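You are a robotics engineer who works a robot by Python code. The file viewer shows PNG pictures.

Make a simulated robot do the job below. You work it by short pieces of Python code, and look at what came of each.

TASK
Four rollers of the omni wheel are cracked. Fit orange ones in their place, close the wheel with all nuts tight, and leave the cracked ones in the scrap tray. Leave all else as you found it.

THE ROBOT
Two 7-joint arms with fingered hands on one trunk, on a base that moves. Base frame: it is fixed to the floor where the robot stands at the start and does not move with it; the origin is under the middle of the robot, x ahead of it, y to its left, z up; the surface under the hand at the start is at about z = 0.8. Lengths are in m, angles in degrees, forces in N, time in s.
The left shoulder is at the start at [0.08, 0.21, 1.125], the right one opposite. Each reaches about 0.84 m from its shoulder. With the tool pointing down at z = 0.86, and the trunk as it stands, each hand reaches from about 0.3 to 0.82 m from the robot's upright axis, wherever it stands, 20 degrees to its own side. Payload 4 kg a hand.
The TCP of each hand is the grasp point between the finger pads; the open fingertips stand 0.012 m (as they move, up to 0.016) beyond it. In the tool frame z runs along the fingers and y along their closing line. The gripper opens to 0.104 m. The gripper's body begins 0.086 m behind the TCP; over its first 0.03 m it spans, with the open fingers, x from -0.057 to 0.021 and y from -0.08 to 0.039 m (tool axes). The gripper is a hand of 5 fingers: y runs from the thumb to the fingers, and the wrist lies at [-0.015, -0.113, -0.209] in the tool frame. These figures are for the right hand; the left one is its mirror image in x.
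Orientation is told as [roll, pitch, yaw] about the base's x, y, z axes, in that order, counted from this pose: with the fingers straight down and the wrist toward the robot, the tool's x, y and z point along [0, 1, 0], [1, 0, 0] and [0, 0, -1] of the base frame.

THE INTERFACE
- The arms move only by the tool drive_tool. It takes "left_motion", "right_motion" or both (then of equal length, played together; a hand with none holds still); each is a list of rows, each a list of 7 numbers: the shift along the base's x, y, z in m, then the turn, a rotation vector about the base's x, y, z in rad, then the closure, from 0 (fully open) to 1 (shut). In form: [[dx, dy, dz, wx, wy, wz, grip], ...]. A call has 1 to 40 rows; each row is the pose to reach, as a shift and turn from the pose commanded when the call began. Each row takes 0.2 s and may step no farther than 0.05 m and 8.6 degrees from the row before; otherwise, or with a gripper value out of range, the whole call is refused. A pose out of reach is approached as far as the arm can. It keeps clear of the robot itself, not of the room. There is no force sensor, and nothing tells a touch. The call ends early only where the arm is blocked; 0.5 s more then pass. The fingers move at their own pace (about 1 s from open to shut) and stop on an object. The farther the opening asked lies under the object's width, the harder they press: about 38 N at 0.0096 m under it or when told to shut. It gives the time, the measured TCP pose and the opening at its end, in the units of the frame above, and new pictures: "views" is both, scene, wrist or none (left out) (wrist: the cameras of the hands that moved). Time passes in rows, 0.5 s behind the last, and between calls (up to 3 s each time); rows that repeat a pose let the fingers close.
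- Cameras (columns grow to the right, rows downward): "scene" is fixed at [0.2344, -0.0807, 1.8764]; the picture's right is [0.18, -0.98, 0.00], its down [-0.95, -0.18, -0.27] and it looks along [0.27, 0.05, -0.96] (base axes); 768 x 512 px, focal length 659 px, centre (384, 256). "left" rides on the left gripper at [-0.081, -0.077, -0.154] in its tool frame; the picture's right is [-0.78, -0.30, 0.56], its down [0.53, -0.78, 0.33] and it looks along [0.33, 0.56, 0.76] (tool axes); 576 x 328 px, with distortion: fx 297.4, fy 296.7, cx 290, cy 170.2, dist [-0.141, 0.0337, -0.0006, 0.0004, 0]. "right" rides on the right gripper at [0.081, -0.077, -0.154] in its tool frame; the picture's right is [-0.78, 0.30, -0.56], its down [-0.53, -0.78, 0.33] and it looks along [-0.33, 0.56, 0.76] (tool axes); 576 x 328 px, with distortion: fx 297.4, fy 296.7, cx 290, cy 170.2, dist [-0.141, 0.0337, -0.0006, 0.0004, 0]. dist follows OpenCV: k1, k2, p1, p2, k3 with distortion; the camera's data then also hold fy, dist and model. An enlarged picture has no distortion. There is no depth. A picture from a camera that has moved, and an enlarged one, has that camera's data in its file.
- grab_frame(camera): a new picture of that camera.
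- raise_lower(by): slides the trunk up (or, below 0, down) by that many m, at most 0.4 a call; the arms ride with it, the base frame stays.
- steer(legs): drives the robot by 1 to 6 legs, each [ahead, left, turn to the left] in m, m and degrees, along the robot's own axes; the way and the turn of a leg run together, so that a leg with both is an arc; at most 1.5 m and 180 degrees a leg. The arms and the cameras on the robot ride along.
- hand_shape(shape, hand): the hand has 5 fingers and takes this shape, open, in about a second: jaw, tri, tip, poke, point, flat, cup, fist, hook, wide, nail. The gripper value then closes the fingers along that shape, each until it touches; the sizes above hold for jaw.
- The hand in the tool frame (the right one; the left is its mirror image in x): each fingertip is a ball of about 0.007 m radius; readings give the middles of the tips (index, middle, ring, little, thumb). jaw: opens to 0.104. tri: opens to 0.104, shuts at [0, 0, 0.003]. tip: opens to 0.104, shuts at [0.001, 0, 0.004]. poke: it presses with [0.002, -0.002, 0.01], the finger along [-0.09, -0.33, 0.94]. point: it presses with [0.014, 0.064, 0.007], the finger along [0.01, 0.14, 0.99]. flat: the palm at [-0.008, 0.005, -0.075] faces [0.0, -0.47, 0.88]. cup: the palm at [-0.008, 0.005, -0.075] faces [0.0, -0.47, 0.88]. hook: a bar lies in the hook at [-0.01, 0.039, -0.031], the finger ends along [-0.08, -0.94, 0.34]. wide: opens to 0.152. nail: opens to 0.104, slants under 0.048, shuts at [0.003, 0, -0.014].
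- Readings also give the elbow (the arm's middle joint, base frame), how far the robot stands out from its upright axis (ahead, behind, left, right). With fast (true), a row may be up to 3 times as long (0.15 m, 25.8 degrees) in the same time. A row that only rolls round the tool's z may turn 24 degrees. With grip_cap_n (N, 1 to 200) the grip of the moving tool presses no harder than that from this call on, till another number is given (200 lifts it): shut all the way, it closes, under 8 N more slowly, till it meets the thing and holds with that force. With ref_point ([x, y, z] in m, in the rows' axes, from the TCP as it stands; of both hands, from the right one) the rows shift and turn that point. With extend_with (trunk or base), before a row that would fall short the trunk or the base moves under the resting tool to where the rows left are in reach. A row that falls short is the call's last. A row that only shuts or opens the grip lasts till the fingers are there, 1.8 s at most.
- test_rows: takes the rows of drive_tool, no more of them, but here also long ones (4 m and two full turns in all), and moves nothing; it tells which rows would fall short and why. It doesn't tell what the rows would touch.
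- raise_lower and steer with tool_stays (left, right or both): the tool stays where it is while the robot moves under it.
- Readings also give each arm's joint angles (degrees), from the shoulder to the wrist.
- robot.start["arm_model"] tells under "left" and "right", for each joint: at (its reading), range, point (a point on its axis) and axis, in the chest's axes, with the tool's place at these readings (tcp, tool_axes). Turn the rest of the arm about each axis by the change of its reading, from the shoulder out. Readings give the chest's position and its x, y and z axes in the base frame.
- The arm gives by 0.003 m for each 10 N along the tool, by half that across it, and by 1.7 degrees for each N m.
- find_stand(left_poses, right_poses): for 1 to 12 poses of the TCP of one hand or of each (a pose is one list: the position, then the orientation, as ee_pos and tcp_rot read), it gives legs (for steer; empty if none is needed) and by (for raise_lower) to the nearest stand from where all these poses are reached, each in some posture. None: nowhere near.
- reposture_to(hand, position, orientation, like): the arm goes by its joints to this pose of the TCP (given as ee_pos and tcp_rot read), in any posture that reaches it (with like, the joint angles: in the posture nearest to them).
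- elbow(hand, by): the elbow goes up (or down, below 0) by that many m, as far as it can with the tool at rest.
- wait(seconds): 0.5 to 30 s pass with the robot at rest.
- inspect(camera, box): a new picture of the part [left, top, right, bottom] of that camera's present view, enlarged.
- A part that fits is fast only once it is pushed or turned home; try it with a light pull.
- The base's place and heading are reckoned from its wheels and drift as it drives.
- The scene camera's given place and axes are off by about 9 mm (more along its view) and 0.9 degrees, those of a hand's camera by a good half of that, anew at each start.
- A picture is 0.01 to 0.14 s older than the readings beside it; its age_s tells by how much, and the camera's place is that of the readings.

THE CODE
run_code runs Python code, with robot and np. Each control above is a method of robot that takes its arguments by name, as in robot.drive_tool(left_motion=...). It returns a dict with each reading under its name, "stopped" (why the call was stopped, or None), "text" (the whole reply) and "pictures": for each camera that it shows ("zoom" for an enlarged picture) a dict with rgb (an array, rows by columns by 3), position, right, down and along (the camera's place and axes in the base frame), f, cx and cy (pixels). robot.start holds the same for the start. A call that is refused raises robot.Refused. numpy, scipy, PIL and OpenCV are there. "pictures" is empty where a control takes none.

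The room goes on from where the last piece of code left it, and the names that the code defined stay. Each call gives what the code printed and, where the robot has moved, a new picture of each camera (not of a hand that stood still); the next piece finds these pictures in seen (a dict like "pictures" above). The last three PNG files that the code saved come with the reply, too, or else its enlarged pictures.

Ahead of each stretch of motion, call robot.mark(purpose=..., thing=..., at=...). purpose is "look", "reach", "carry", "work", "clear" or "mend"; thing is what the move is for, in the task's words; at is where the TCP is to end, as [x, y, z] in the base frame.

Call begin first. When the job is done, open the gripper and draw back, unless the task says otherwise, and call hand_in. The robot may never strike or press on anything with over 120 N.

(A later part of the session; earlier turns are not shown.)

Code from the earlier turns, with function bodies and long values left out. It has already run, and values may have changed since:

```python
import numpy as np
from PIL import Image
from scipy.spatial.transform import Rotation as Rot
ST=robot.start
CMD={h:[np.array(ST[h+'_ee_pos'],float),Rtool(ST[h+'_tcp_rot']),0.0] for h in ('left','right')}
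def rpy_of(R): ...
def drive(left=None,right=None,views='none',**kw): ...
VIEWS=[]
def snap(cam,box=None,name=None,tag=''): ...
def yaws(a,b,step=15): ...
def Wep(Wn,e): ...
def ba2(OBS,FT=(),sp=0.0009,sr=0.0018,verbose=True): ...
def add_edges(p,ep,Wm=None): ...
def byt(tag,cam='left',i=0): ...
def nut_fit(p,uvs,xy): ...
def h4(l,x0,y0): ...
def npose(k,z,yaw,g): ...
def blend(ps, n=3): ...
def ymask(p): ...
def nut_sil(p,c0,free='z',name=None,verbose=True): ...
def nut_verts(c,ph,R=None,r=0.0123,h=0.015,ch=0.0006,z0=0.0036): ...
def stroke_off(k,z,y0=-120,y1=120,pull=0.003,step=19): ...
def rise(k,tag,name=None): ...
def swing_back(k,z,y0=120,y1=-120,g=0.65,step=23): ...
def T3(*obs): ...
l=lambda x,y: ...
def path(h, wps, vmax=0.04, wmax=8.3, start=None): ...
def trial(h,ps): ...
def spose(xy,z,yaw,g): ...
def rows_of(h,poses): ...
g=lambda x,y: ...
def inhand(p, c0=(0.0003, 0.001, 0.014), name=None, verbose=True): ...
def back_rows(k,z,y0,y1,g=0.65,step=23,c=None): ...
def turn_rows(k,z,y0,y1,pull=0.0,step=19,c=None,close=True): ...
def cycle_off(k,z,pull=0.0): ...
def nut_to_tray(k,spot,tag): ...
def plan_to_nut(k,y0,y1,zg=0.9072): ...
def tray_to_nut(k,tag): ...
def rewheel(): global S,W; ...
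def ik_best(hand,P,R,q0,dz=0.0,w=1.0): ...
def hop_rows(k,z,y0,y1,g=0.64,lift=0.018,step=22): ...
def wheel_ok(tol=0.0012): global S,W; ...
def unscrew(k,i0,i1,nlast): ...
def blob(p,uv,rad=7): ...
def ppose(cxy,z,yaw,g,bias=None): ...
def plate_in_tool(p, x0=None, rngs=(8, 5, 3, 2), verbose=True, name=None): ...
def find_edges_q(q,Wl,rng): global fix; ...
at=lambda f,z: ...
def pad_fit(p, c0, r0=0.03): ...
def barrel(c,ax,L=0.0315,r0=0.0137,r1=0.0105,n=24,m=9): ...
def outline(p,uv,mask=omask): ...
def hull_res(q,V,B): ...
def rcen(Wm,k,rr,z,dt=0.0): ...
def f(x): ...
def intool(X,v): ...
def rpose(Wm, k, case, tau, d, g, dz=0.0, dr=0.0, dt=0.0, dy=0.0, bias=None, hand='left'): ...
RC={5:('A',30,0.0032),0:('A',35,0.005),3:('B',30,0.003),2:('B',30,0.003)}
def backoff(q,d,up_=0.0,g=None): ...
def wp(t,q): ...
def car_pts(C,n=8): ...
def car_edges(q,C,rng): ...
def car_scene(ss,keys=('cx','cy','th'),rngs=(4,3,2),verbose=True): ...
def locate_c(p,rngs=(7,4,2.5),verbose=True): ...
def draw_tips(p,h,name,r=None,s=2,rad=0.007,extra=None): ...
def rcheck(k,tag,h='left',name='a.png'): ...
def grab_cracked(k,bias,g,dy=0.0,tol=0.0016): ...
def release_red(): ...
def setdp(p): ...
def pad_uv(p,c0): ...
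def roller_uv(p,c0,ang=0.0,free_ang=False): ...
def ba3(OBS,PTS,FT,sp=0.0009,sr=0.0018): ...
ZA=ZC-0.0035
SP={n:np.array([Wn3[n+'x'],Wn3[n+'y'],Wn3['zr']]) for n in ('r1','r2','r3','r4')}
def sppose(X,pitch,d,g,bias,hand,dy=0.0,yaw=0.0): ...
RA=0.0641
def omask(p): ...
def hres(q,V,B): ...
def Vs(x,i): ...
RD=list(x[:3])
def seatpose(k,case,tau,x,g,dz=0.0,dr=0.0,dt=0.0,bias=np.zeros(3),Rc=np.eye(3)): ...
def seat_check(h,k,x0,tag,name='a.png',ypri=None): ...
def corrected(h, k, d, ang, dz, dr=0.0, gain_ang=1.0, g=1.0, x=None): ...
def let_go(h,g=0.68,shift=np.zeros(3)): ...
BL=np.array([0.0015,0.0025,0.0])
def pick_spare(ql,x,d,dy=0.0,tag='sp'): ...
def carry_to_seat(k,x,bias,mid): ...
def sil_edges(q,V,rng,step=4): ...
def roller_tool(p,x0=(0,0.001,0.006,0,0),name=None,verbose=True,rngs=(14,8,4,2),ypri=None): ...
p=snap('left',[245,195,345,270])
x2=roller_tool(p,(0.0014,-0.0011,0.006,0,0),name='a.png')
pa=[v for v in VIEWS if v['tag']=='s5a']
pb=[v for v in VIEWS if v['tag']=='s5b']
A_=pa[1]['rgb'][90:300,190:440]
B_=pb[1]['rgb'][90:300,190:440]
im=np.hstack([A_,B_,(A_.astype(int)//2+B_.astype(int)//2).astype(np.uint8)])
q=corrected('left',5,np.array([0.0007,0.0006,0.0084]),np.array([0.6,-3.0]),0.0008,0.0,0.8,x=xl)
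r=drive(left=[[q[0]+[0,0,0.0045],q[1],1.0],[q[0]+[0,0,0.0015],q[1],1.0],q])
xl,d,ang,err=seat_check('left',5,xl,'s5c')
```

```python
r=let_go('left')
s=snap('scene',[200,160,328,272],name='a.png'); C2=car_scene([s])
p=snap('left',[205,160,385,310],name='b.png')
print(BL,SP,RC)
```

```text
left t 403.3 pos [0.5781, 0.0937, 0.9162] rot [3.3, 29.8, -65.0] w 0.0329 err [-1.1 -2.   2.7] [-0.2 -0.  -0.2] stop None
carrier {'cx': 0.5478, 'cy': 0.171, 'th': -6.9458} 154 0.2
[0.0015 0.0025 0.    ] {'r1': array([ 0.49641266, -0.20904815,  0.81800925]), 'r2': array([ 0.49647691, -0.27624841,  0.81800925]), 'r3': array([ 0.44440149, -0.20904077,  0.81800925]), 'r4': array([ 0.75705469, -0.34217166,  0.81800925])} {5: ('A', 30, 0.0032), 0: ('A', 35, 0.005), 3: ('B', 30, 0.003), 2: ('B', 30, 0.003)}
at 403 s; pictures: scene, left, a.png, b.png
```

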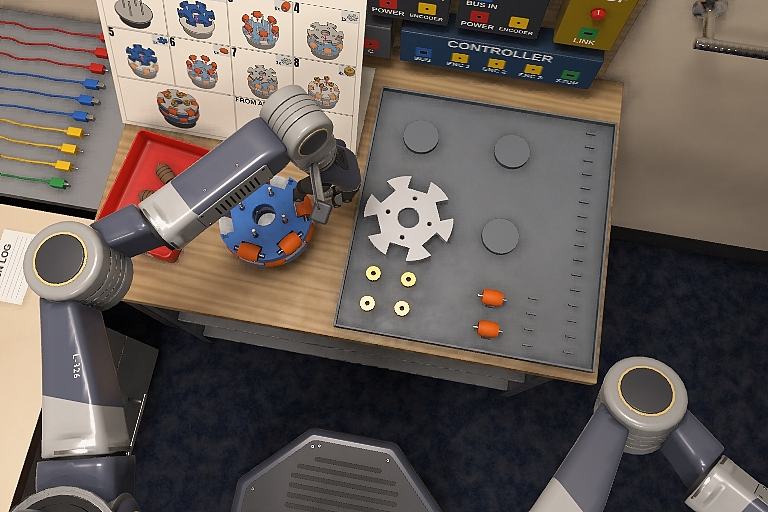

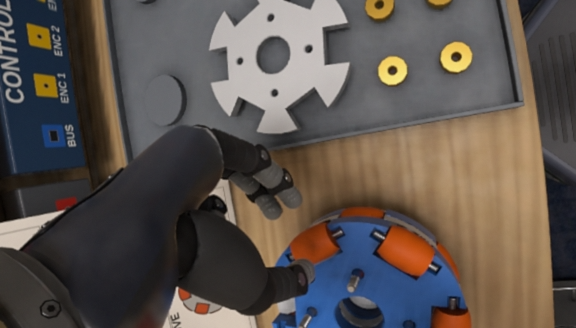

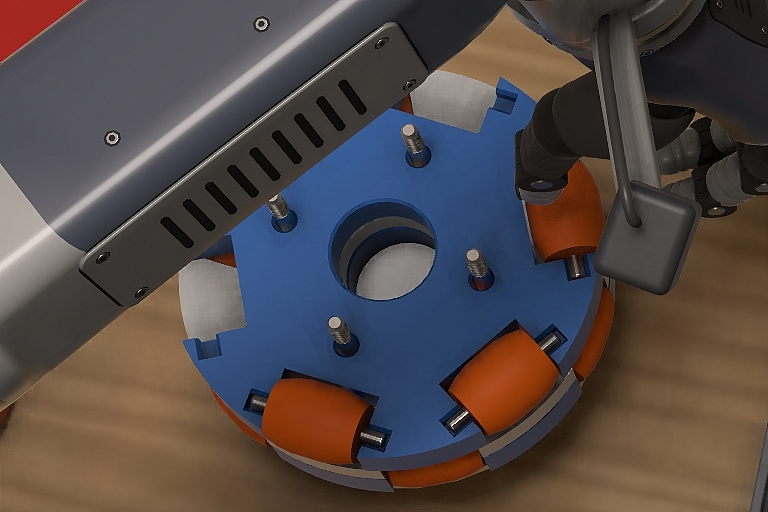

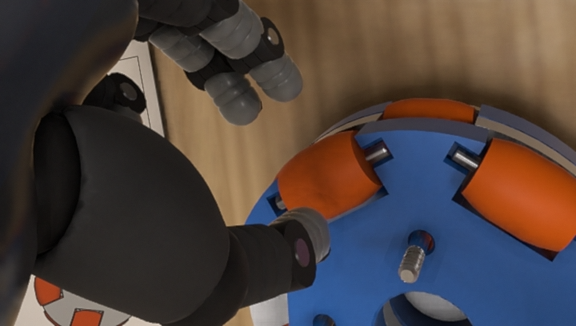

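```python
dd=0.005
ql=sppose(SP['r1'],0,dd,0.68,BL,'left'); hov=backoff(ql,0.03); c=CMD['left']; e0=rpy_of(c[1]); e1=rpy_of(hov[1]); E=lambda f:e0+(e1-e0)*f
ps=path('left',[(0.15,c[0]+[-0.002,-0.03,0.02],E(0.1),0.68),(0.55,np.array([0.53,-0.10,0.93]),E(0.6),0.68),(0.87,hov[0]+[0,0.012,0.03],E(0.97),0.68),wp(1,hov)],vmax=0.045,wmax=8)
if trial('left',ps+[ql]):
    robot.mark(purpose='reach',thing='orange roller in the parts tray',at=[float(v) for v in ql[0]])
    r=drive(left=ps); print(r['left_joint angles'])
    p=snap('left',[231,165,361,285],tag='sp1'); setdp(p) if setdp.__code__.co_argcount==1 else None
    x=roller_tool(p,(0,0.001,0.003+dd+0.03,0,0),name='a.png')
```

```text
15 every row is in reach
left t 406.4 pos [0.4942, -0.2095, 0.8563] rot [0.0, 0.0, -0.1] w 0.0329 err [-2.7 -2.7  0.3] [ 0.   0.  -0.1] stop None
[-24.3, 87.0, -99.3, 58.3, 54.6, -77.9, 90.0]
roller in tool [ 0.8  0.8 38. ] axis [-0.4 -0.2] inl 61 77 0.25
at 406 s; pictures: scene, left, a.png
```

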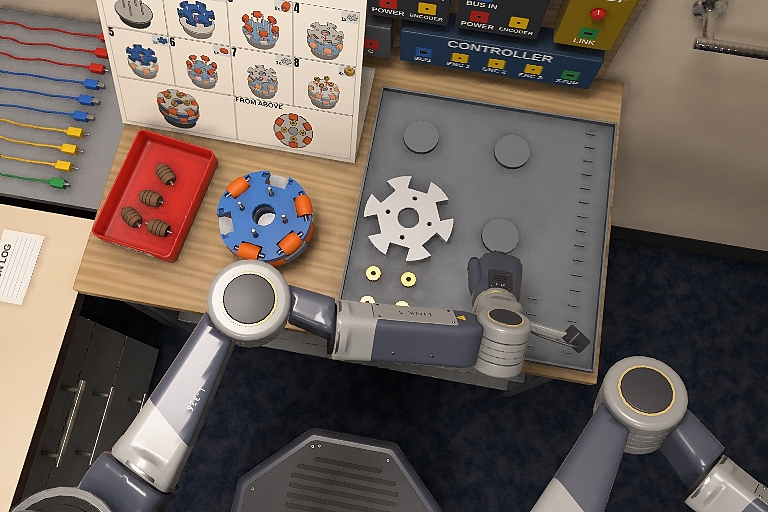

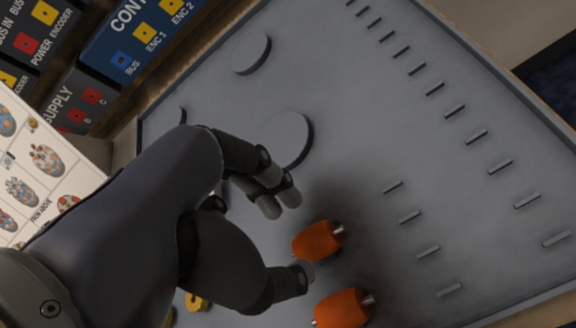

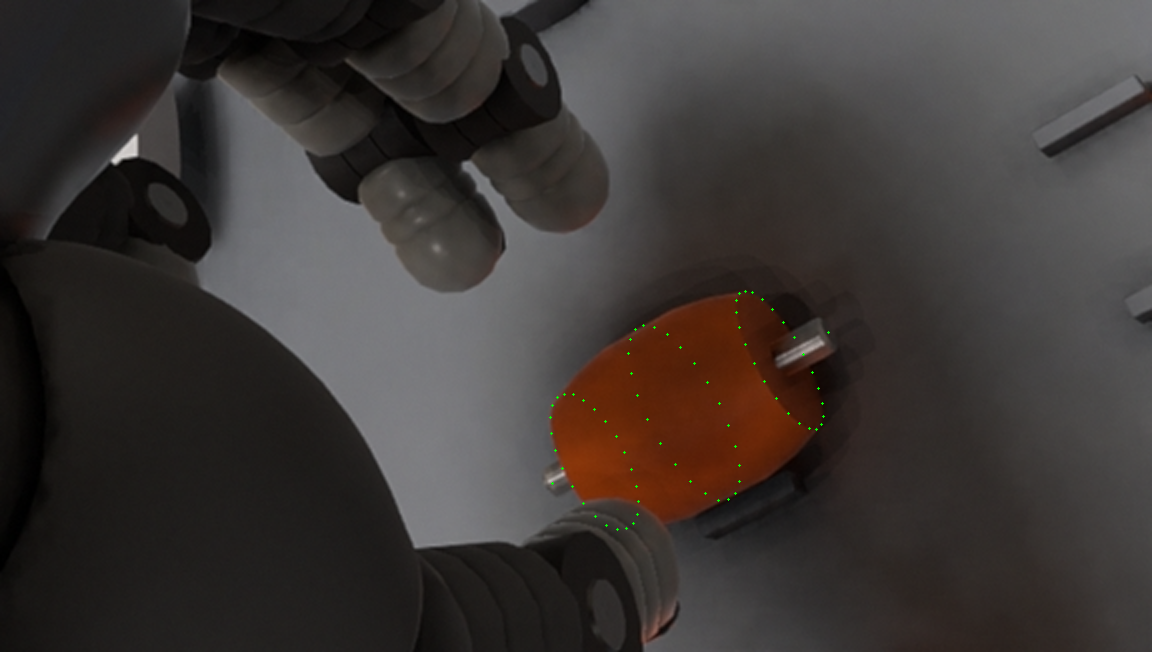

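```python
x=pick_spare(ql,x,dd,0.0,tag='sp1')
p=snap('left',[231,175,341,275],tag='sp1c'); xl=roller_tool(p,(0.0005,-0.001,0.003+dd,0,0),name='a.png')
```

```text
left t 407.4 pos [0.496, -0.207, 0.8266] rot [0.0, 0.1, -0.2] w 0.0329 err [-1.2 -0.7  0.6] [ 0.   0.1 -0.2] stop None
roller in tool [-0.3  0.5  6.8] axis [-0.1  0.1] inl 78 102 0.21
left t 408.5 pos [0.4956, -0.2076, 0.8277] rot [0.0, 0.1, -0.2] w 0.0194 err [-1.6 -1.3  1.7] [ 0.   0.1 -0.2] stop None
[[-0.0088, 0.0154, 0.0056], [0.0093, 0.0173, 0.0035], [0.0245, -0.0068, -0.0569], [0.0371, -0.0079, -0.0632], [0.0011, -0.019, 0.003]]
roller in tool [-0.4 -1.2  7.3] axis [6.  0.8] inl 59 76 0.17
at 409 s; pictures: scene, left, a.png
```

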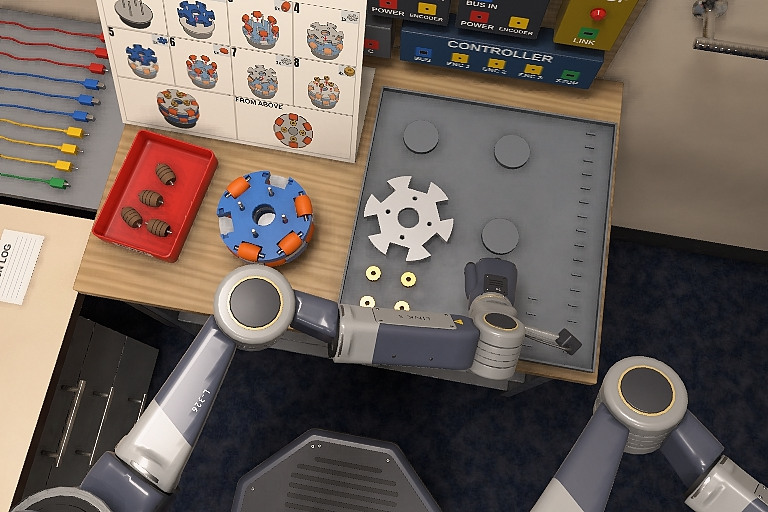

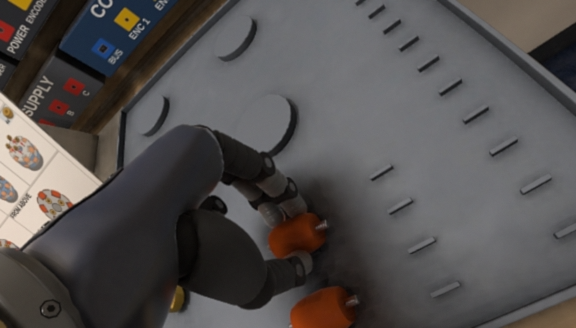

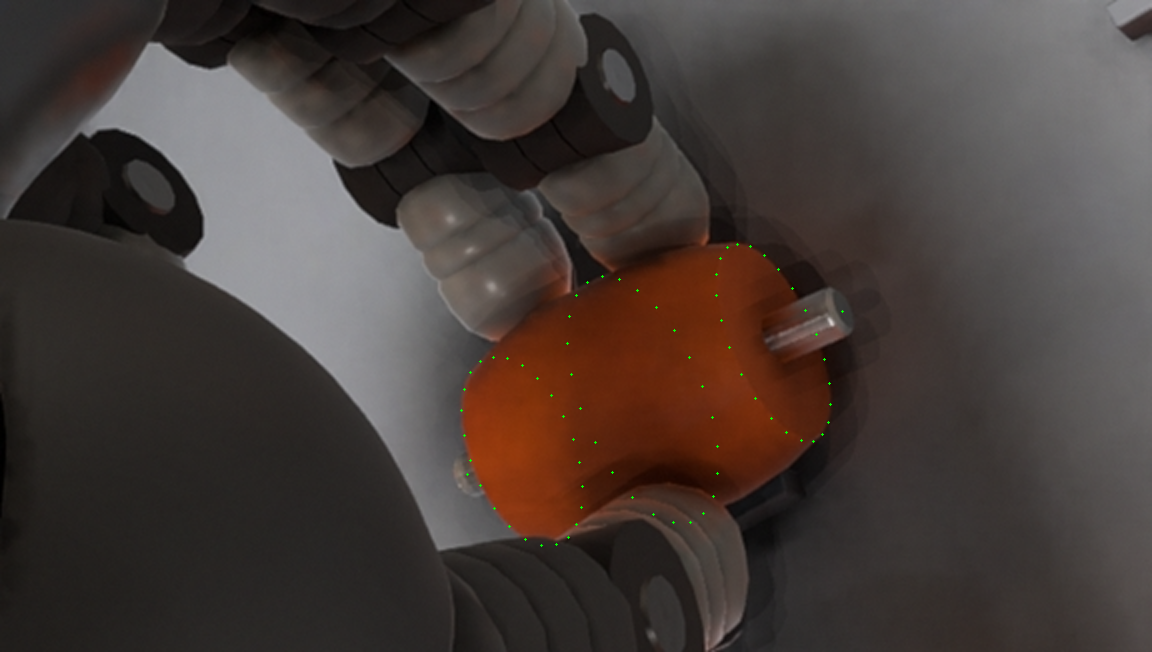

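```python
xl[4]=0.0
hv=seatpose(0,'A',35,xl,1.0,dz=0.022,dr=0.001,bias=np.array([0.002,0.003,-0.0005])); print(hv[0],rpy_of(hv[1]))
res=carry_to_seat(0,xl,np.array([0.002,0.003,-0.0005]),np.array([0.555,-0.02,0.955]))
if res: xl,d,ang,err=res
```

```text
[0.61963773 0.16609654 0.91040949] [ 4.18461341 34.7806754   0.36882543]
23 every row is in reach
left t 413.3 pos [0.6195, 0.1641, 0.9127] rot [4.4, 34.9, 0.6] w 0.0179 err [-0.1 -2.   2.3] [0.2 0.1 0.1] stop None
[11.9, 92.7, -88.8, 32.8, 86.4, -92.0, 18.9]
locate n 134 med 0.41 dp [-1.5  0.9 -0.   2.   0.7  0.9] true-cmd [-1.6 -1.1  2.3]
roller in tool [-1.1 -0.8  8. ] axis [ 4.8 -1.1] inl 59 77 0.23
roller - seat (radial, axial, up) mm [ 1.1  1.3 23. ] axis (radial, up) deg [-0.5  1.9]
at 413 s; pictures: scene, left, a.png
```

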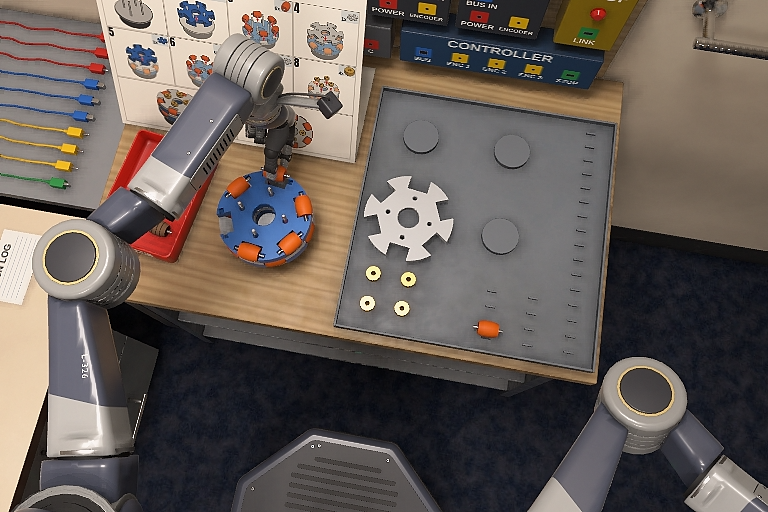

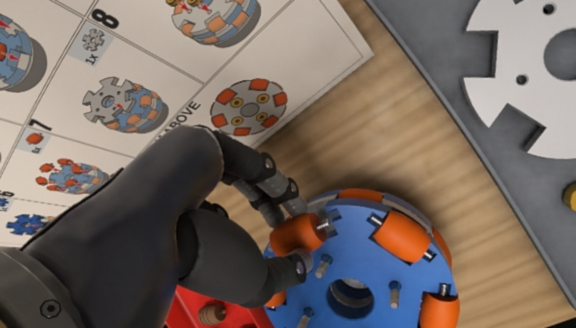

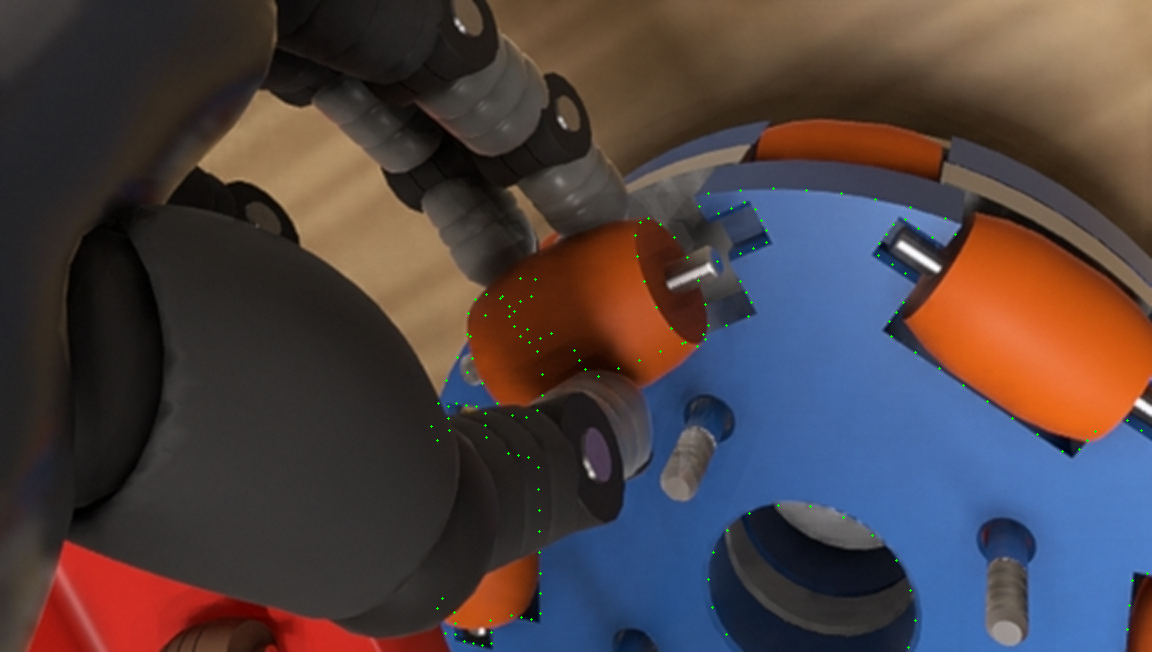

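```python
q=corrected('left',0,d,ang,0.0155,0.0006,0.6,x=xl)
r=drive(left=[[q[0]+[0,0,0.002],q[1],1.0],q])
xl,d,ang,err=seat_check('left',0,xl,'s0b')
if abs(d[1])<0.0018 and abs(d[0])<0.003:
    q=corrected('left',0,d,ang,0.007,0.0004,0.5,x=xl)
    r=drive(left=[[q[0]+[0,0,0.006],q[1],1.0],[q[0]+[0,0,0.002],q[1],1.0],q])
    xl,d,ang,err=seat_check('left',0,xl,'s0c',name='b.png')
```

```text
left t 414.6 pos [0.6171, 0.1629, 0.9039] rot [3.0, 34.5, -0.6] w 0.0179 err [-1.9 -2.   1. ] [ 0.1 -0.4  0. ] stop None
locate n 115 med 0.38 dp [-0.4  0.4  0.5  1.8  3.2  1.2] true-cmd [-2.2 -1.6  1.5]
roller in tool [-1.1 -0.9  8. ] axis [ 4.3 -1.5] inl 60 88 0.3
roller - seat (radial, axial, up) mm [ 0.  -0.6 14.8] axis (radial, up) deg [-0.3  1.3]
left t 415.5 pos [0.617, 0.1618, 0.8977] rot [2.3, 35.1, -0.9] w 0.0178 err [-2.4 -3.7  2.6] [0.2 0.1 0.2] stop None
locate n 116 med 0.36 dp [-0.2  2.4  0.3  3.1  2.8  8. ] true-cmd [-2.6 -1.4  2.9]
roller in tool [-0.9 -1.5  7.8] axis [8.3 8.3] inl 56 81 0.36
roller - seat (radial, axial, up) mm [-0.4  0.2  8.9] axis (radial, up) deg [-3.2 -9.5]
at 416 s; pictures: scene, left, a.png, b.png
```

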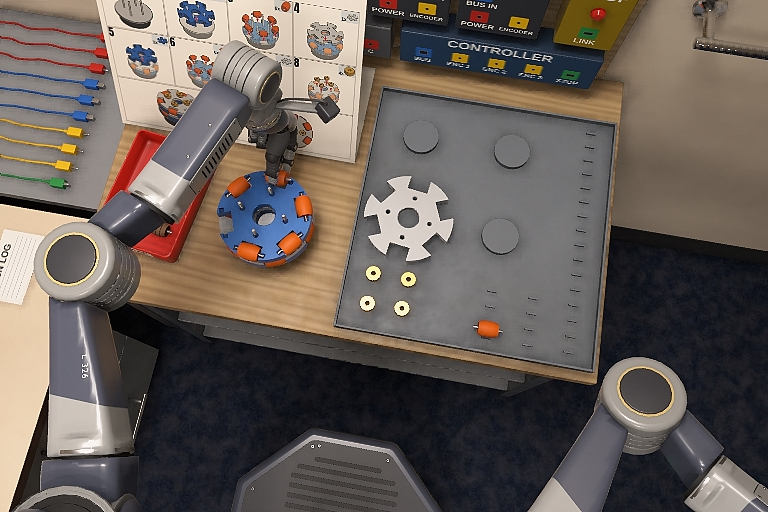

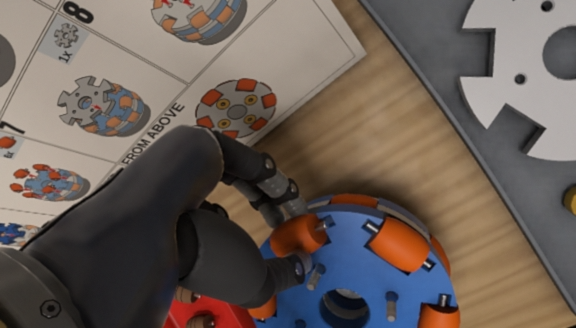

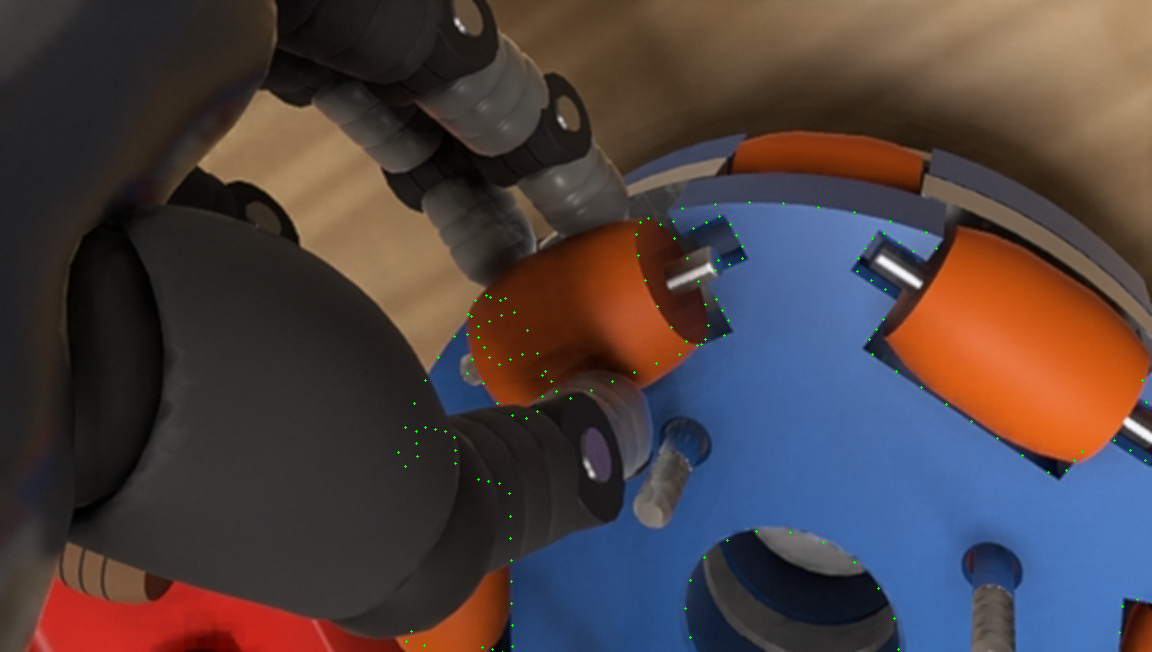

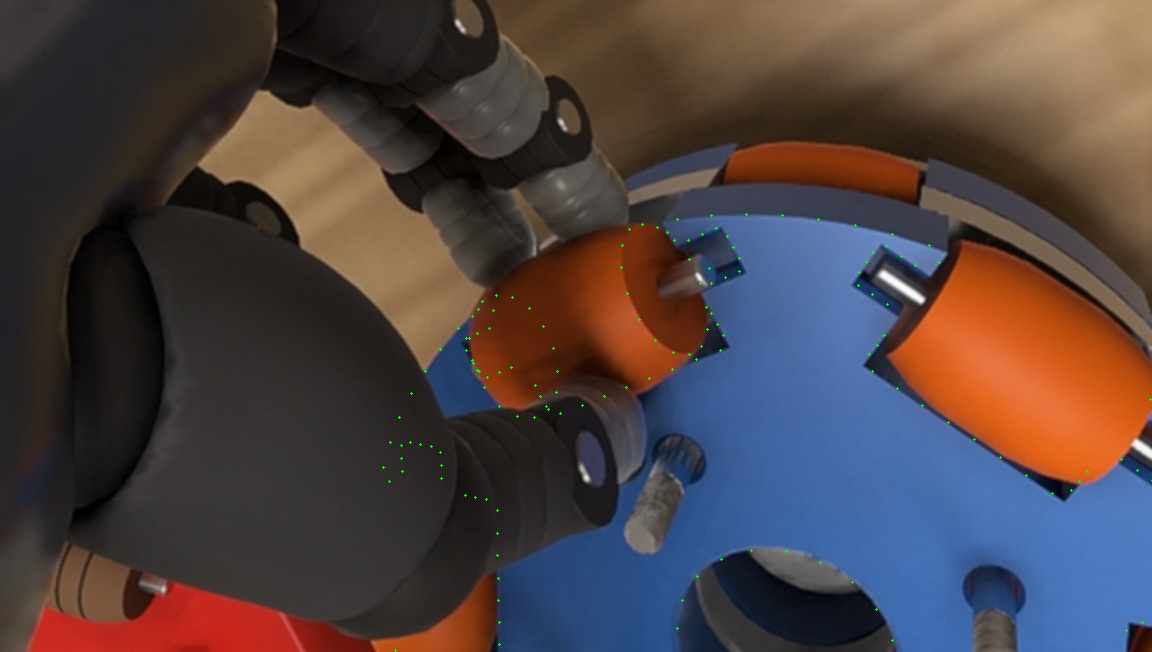

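```python
s=snap('scene',[200,160,328,272]); C2=car_scene([s])
s2=snap('scene',[255,160,305,200],name='a.png')
p=snap('left',[255,200,345,265]); x2=roller_tool(p,xl,name='b.png')
print(ST['left_fingertips'],ST['left_joint angles'])
```

```text
carrier {'cx': 0.548, 'cy': 0.1708, 'th': -7.4634} 234 0.25
roller in tool [-1.1 -1.5  7.6] axis [9.  9.1] inl 73 110 0.31
[[-0.0103, 0.0138, 0.0041], [0.0082, 0.0162, 0.0025], [0.0256, -0.0038, -0.0662], [0.037, -0.0056, -0.0711], [0.0009, -0.0189, 0.003]] [12.5, 90.9, -88.0, 33.0, 86.4, -90.5, 18.2]
at 416 s; pictures: a.png, b.png
```

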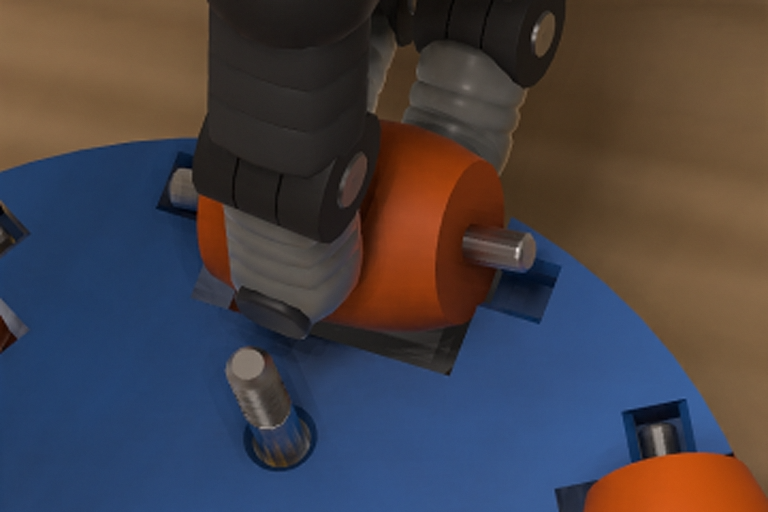

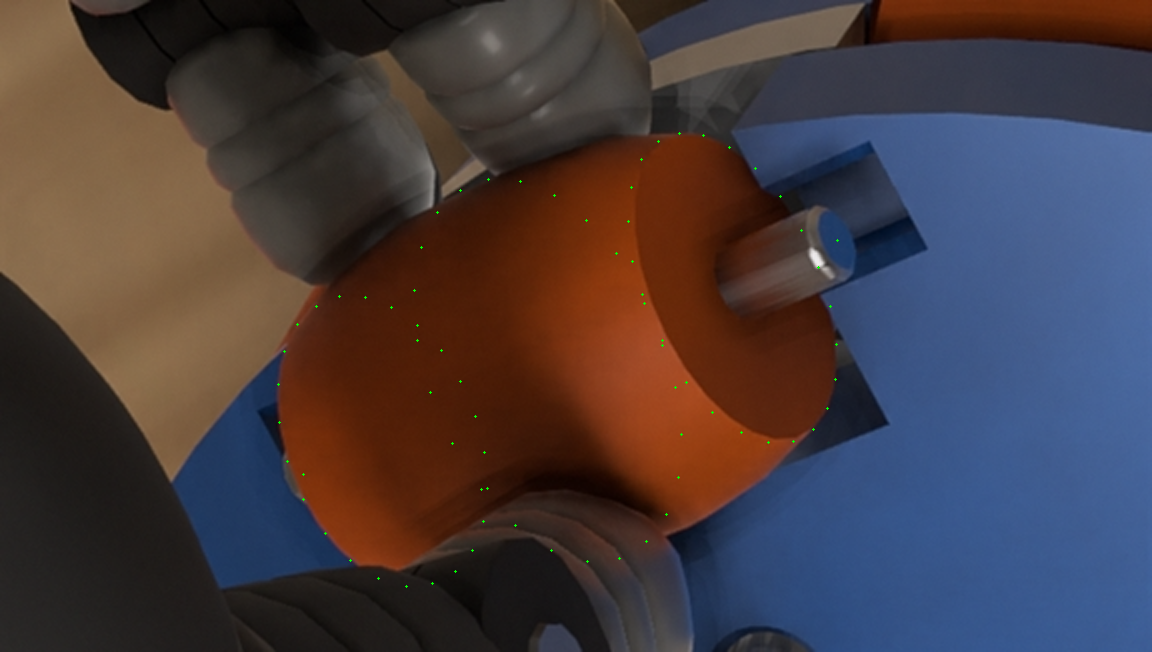

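```python
CR=C2
xl,d,ang,err=seat_check('left',0,x2,'s0d')
q=corrected('left',0,d,ang,0.0062,0.0003,0.75,x=xl); print(rpy_of(q[1]),q[0]-CMD['left'][0])
c=CMD['left']
q[0]=q[0]+[0,-0.0003,0.001]
half=[(c[0]+q[0])/2+[0,0.0003,0.0007],Rot.from_matrix([c[1],q[1]]).mean().as_matrix(),1.0]
r=drive(left=[half,q])
xl,d,ang,err=seat_check('left',0,xl,'s0e',name='b.png')
s2=snap('scene',[255,160,305,200],name='a.png')
```

```text
locate n 116 med 0.38 dp [ 0.   1.6  0.1  1.6  2.5 -0.1] true-cmd [-2.4 -2.1  2.7]
roller in tool [-0.9 -1.5  7.8] axis [8.3 8.3] inl 57 79 0.33
roller - seat (radial, axial, up) mm [-0.4  0.4  8.6] axis (radial, up) deg [-3.3 -9.5]
[10.60287073 34.0660431   1.1090632 ] [ 0.00053073 -0.00139593 -0.00234693]
left t 416.4 pos [0.6177, 0.1612, 0.8962] rot [10.7, 33.9, 1.0] w 0.0173 err [-2.3 -2.6  2.5] [ 0.1 -0.2 -0.2] stop None
locate n 119 med 0.48 dp [-0.8  1.2  1.2  0.9 -2.6  7.2] true-cmd [-3.1 -1.4  3.7]
roller in tool [-1.3 -1.9  6.7] axis [10.  18.3] inl 62 84 0.29
roller - seat (radial, axial, up) mm [-0.1 -0.2  9.2] axis (radial, up) deg [ -5.  -11.6]
at 416 s; pictures: scene, left, b.png, a.png
```

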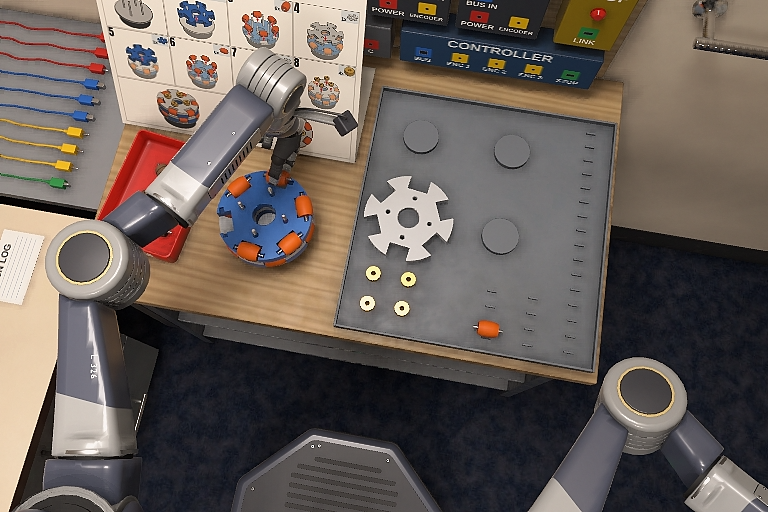

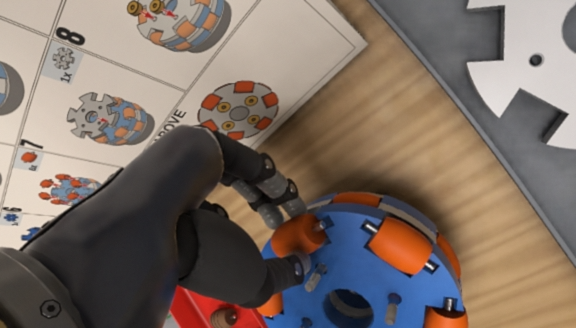

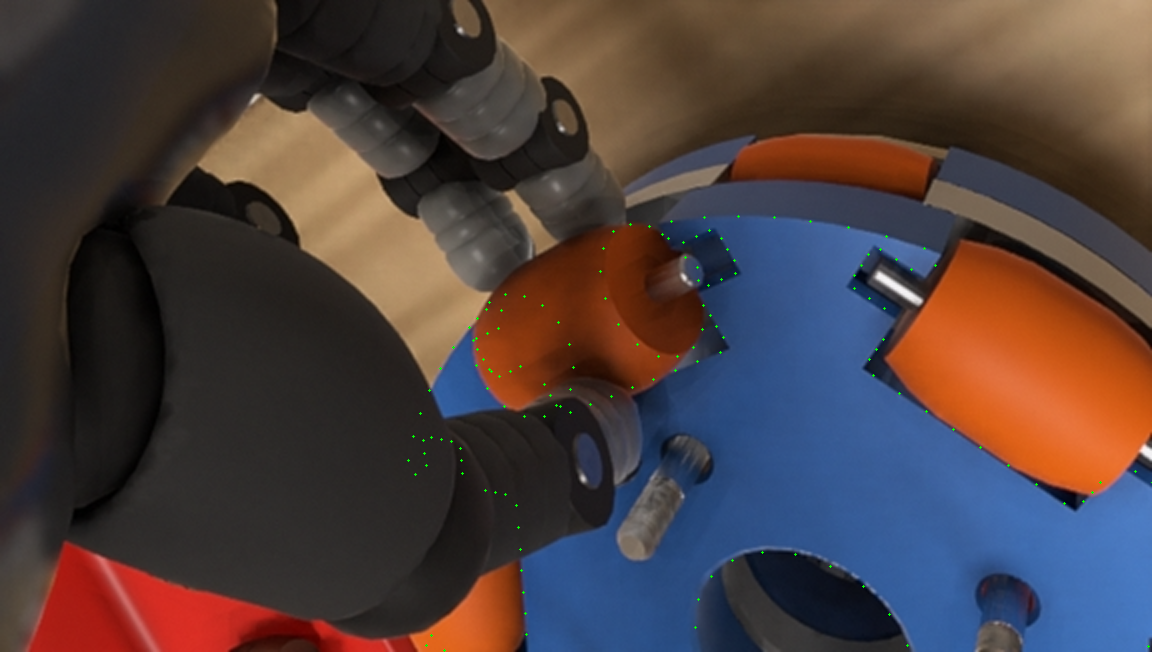

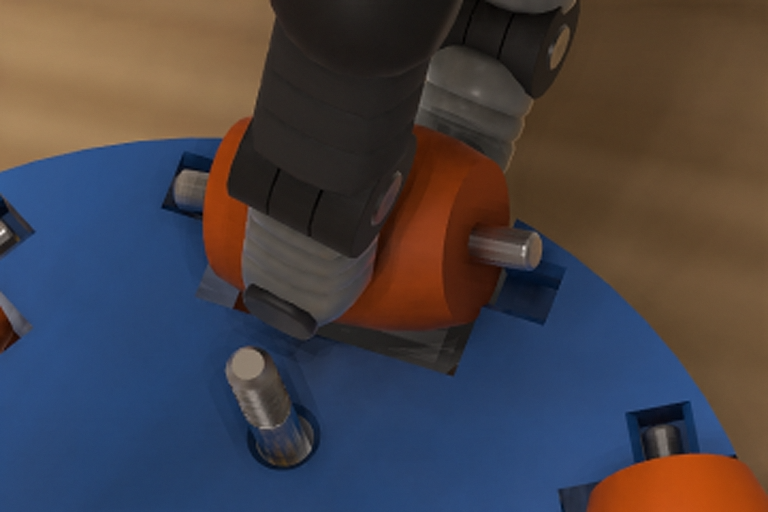

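```python
c0,t0,e0_=rcen(CR,0,RA,ZA); c=CMD['left']
robot.mark(purpose='mend',thing='orange roller caught on the edge of its pocket',at=[float(v) for v in c[0]+0.002*t0])
r=drive(left=[[c[0]+[0,0,0.003]+0.0008*t0,c[1],1.0],[c[0]+[0,0,0.0025]+0.002*t0,c[1],1.0]])
s=snap('scene',[200,160,328,272]); CR=car_scene([s])
xl,d,ang,err=seat_check('left',0,xl,'s0f',name='b.png')
s2=snap('scene',[255,160,305,200],name='a.png')
```

```text
left t 417.3 pos [0.6177, 0.1626, 0.8971] rot [10.8, 33.9, 1.0] w 0.0168 err [-2.5 -3.2  0.9] [ 0.2 -0.2 -0.2] stop None
carrier {'cx': 0.5481, 'cy': 0.1706, 'th': -7.775} 239 0.26
locate n 118 med 0.41 dp [-0.4  0.5 -0.4  5.8  6.3  0.5] true-cmd [-2.9 -2.7  0.5]
roller in tool [-2.6 -1.   8.1] axis [ 2.  10.9] inl 49 69 0.36
roller - seat (radial, axial, up) mm [0.1 0.1 6.8] axis (radial, up) deg [-7.3 -0.7]
at 417 s; pictures: scene, b.png, a.png
```

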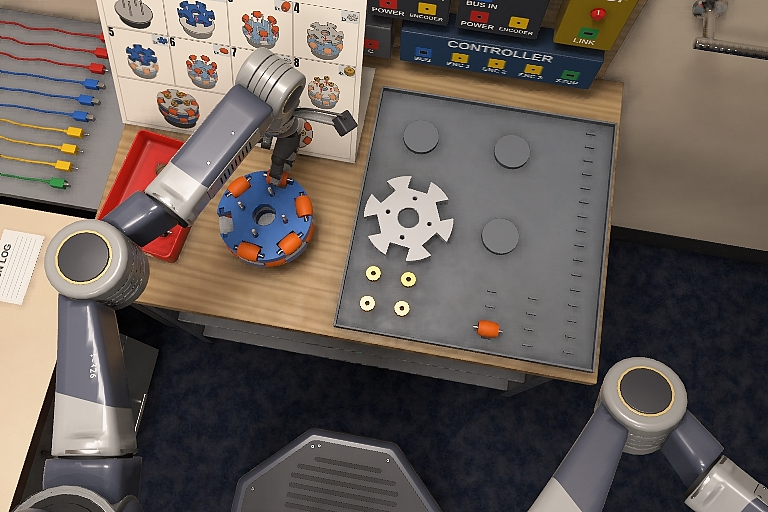

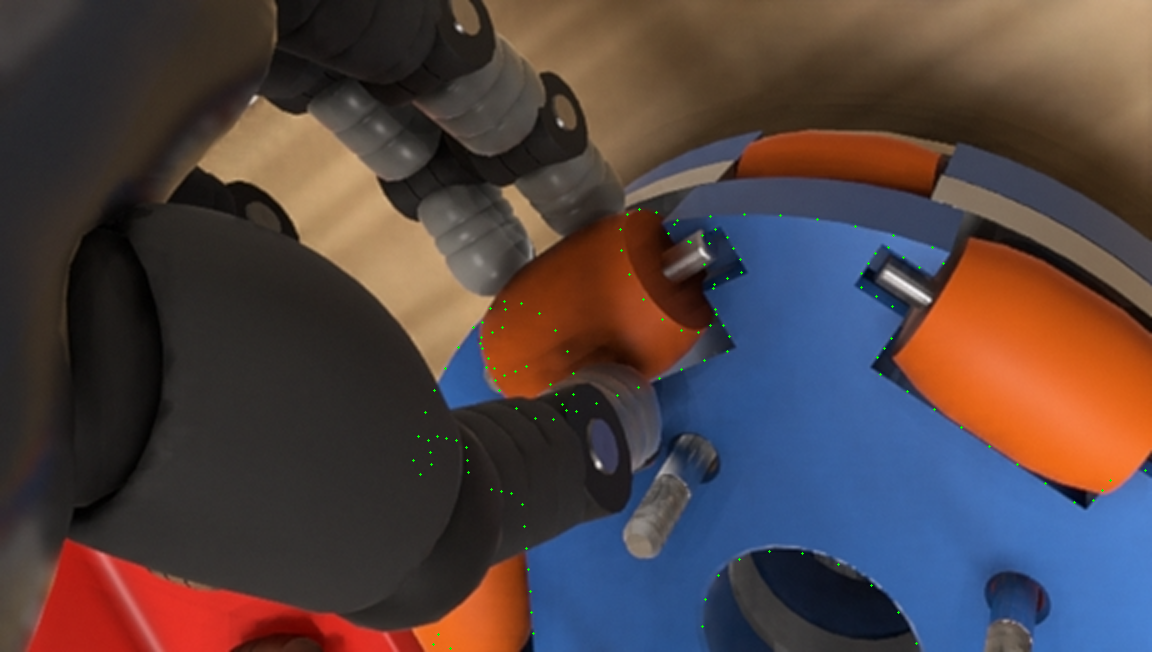

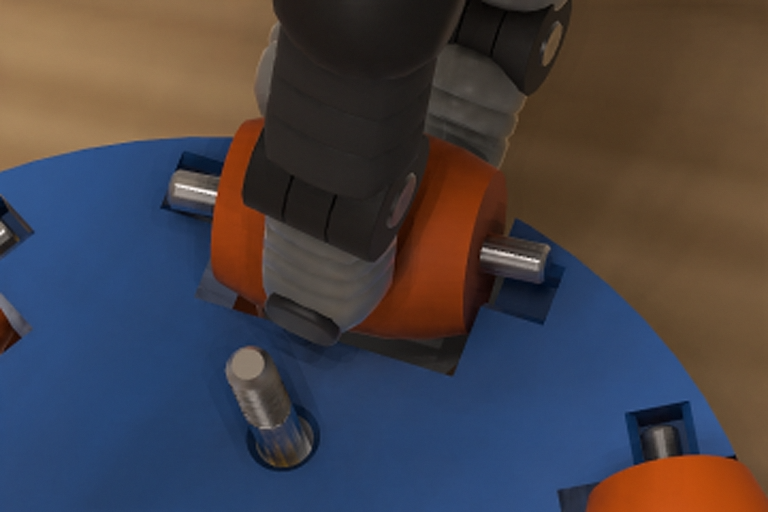

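```python
robot.mark(purpose='carry',thing='orange roller into its seat in the wheel',at=[float(v) for v in CMD['left'][0]-[0,0,0.006]])
q=corrected('left',0,d,ang*[1,0],0.0062,0.0,0.95,x=xl); print(rpy_of(q[1]),q[0]-CMD['left'][0])
c=CMD['left']; half=[(c[0]+q[0])/2,Rot.from_matrix([c[1],q[1]]).mean().as_matrix(),1.0]
r=drive(left=[half,q])
xl,d,ang,err=seat_check('left',0,xl,'s0g',name='b.png')
s2=snap('scene',[255,160,305,200],name='a.png')
```

```text
[10.60287073 34.0660431  -5.78328087] [ 4.23781169e-05 -7.32445147e-04 -5.50440742e-04]
left t 418.2 pos [0.6172, 0.1612, 0.8959] rot [10.8, 33.9, -5.7] w 0.0178 err [-3.1 -3.9  0.2] [ 0.1 -0.2 -0. ] stop None
locate n 122 med 0.39 dp [ 0.1  0.8  0.1  2.3  8.7 -2. ] true-cmd [-3.  -3.   0.3]
roller in tool [-1.6 -0.8  8.3] axis [ 3.8 11.3] inl 58 72 0.25
roller - seat (radial, axial, up) mm [0.1 0.6 5.9] axis (radial, up) deg [ 0.9 -2.4]
at 418 s; pictures: scene, left, b.png, a.png
```

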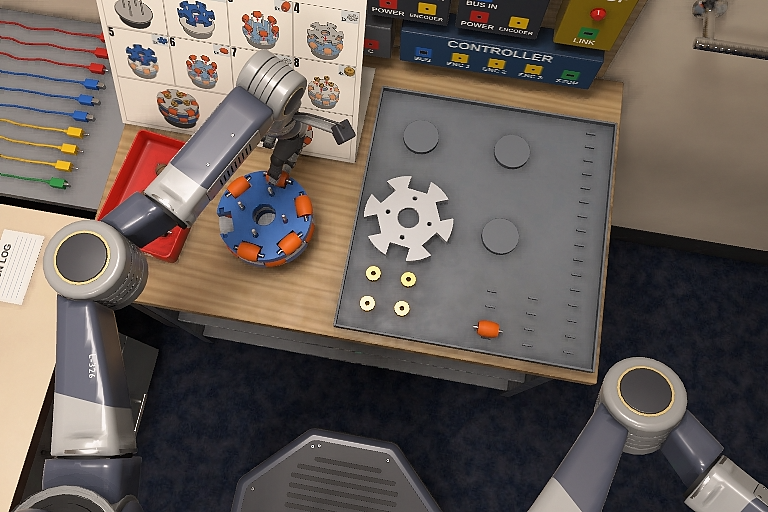

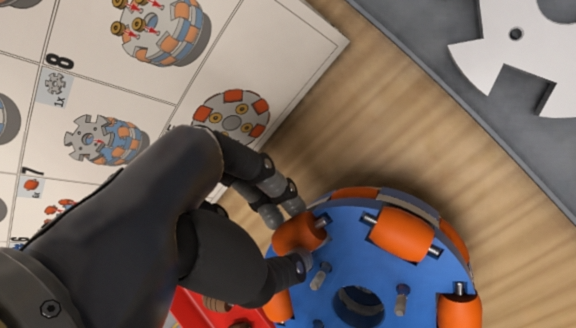

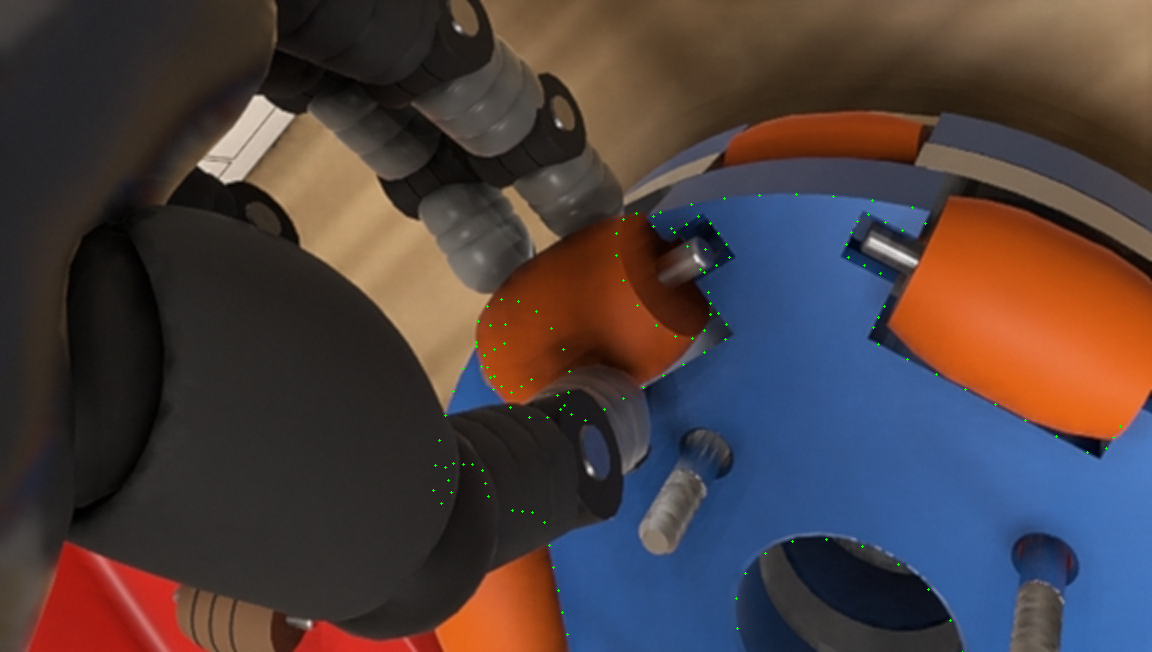

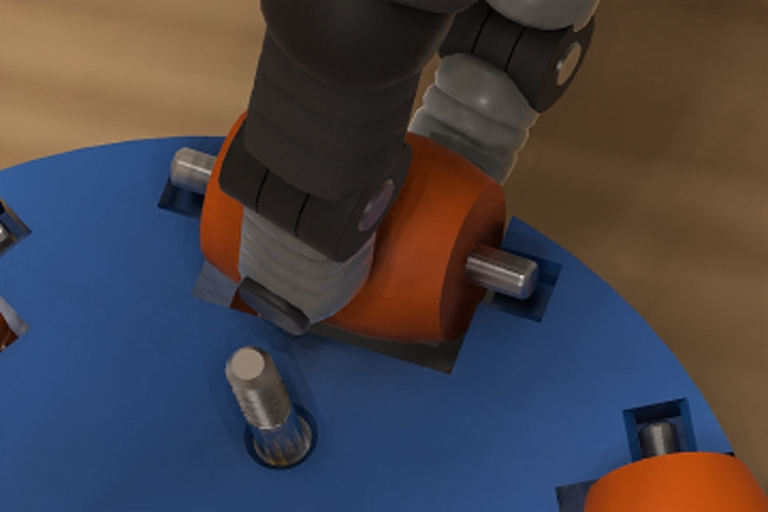

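```python
q=corrected('left',0,d*[1,0.5,1],ang,0.001,-0.0002,0.0,x=xl)
r=drive(left=[[q[0]+[0,0,0.002],q[1],1.0],q])
xl,d,ang,err=seat_check('left',0,xl,'s0h',name='b.png')
s2=snap('scene',[255,160,305,200],name='a.png')
```

```text
left t 418.8 pos [0.6178, 0.162, 0.891] rot [10.8, 34.0, -5.6] w 0.018 err [-2.1 -2.8  0.2] [ 0.2 -0.1  0.1] stop None
locate n 124 med 0.36 dp [-0.6 -0.3  1.3  4.3  5.1 -3.1] true-cmd [-2.7 -3.1  1.5]
roller in tool [-1.3 -0.9  8.5] axis [2.4 8.7] inl 53 70 0.26
roller - seat (radial, axial, up) mm [-0.   0.7  2.1] axis (radial, up) deg [1.2 0.7]
at 419 s; pictures: scene, left, b.png, a.png
```

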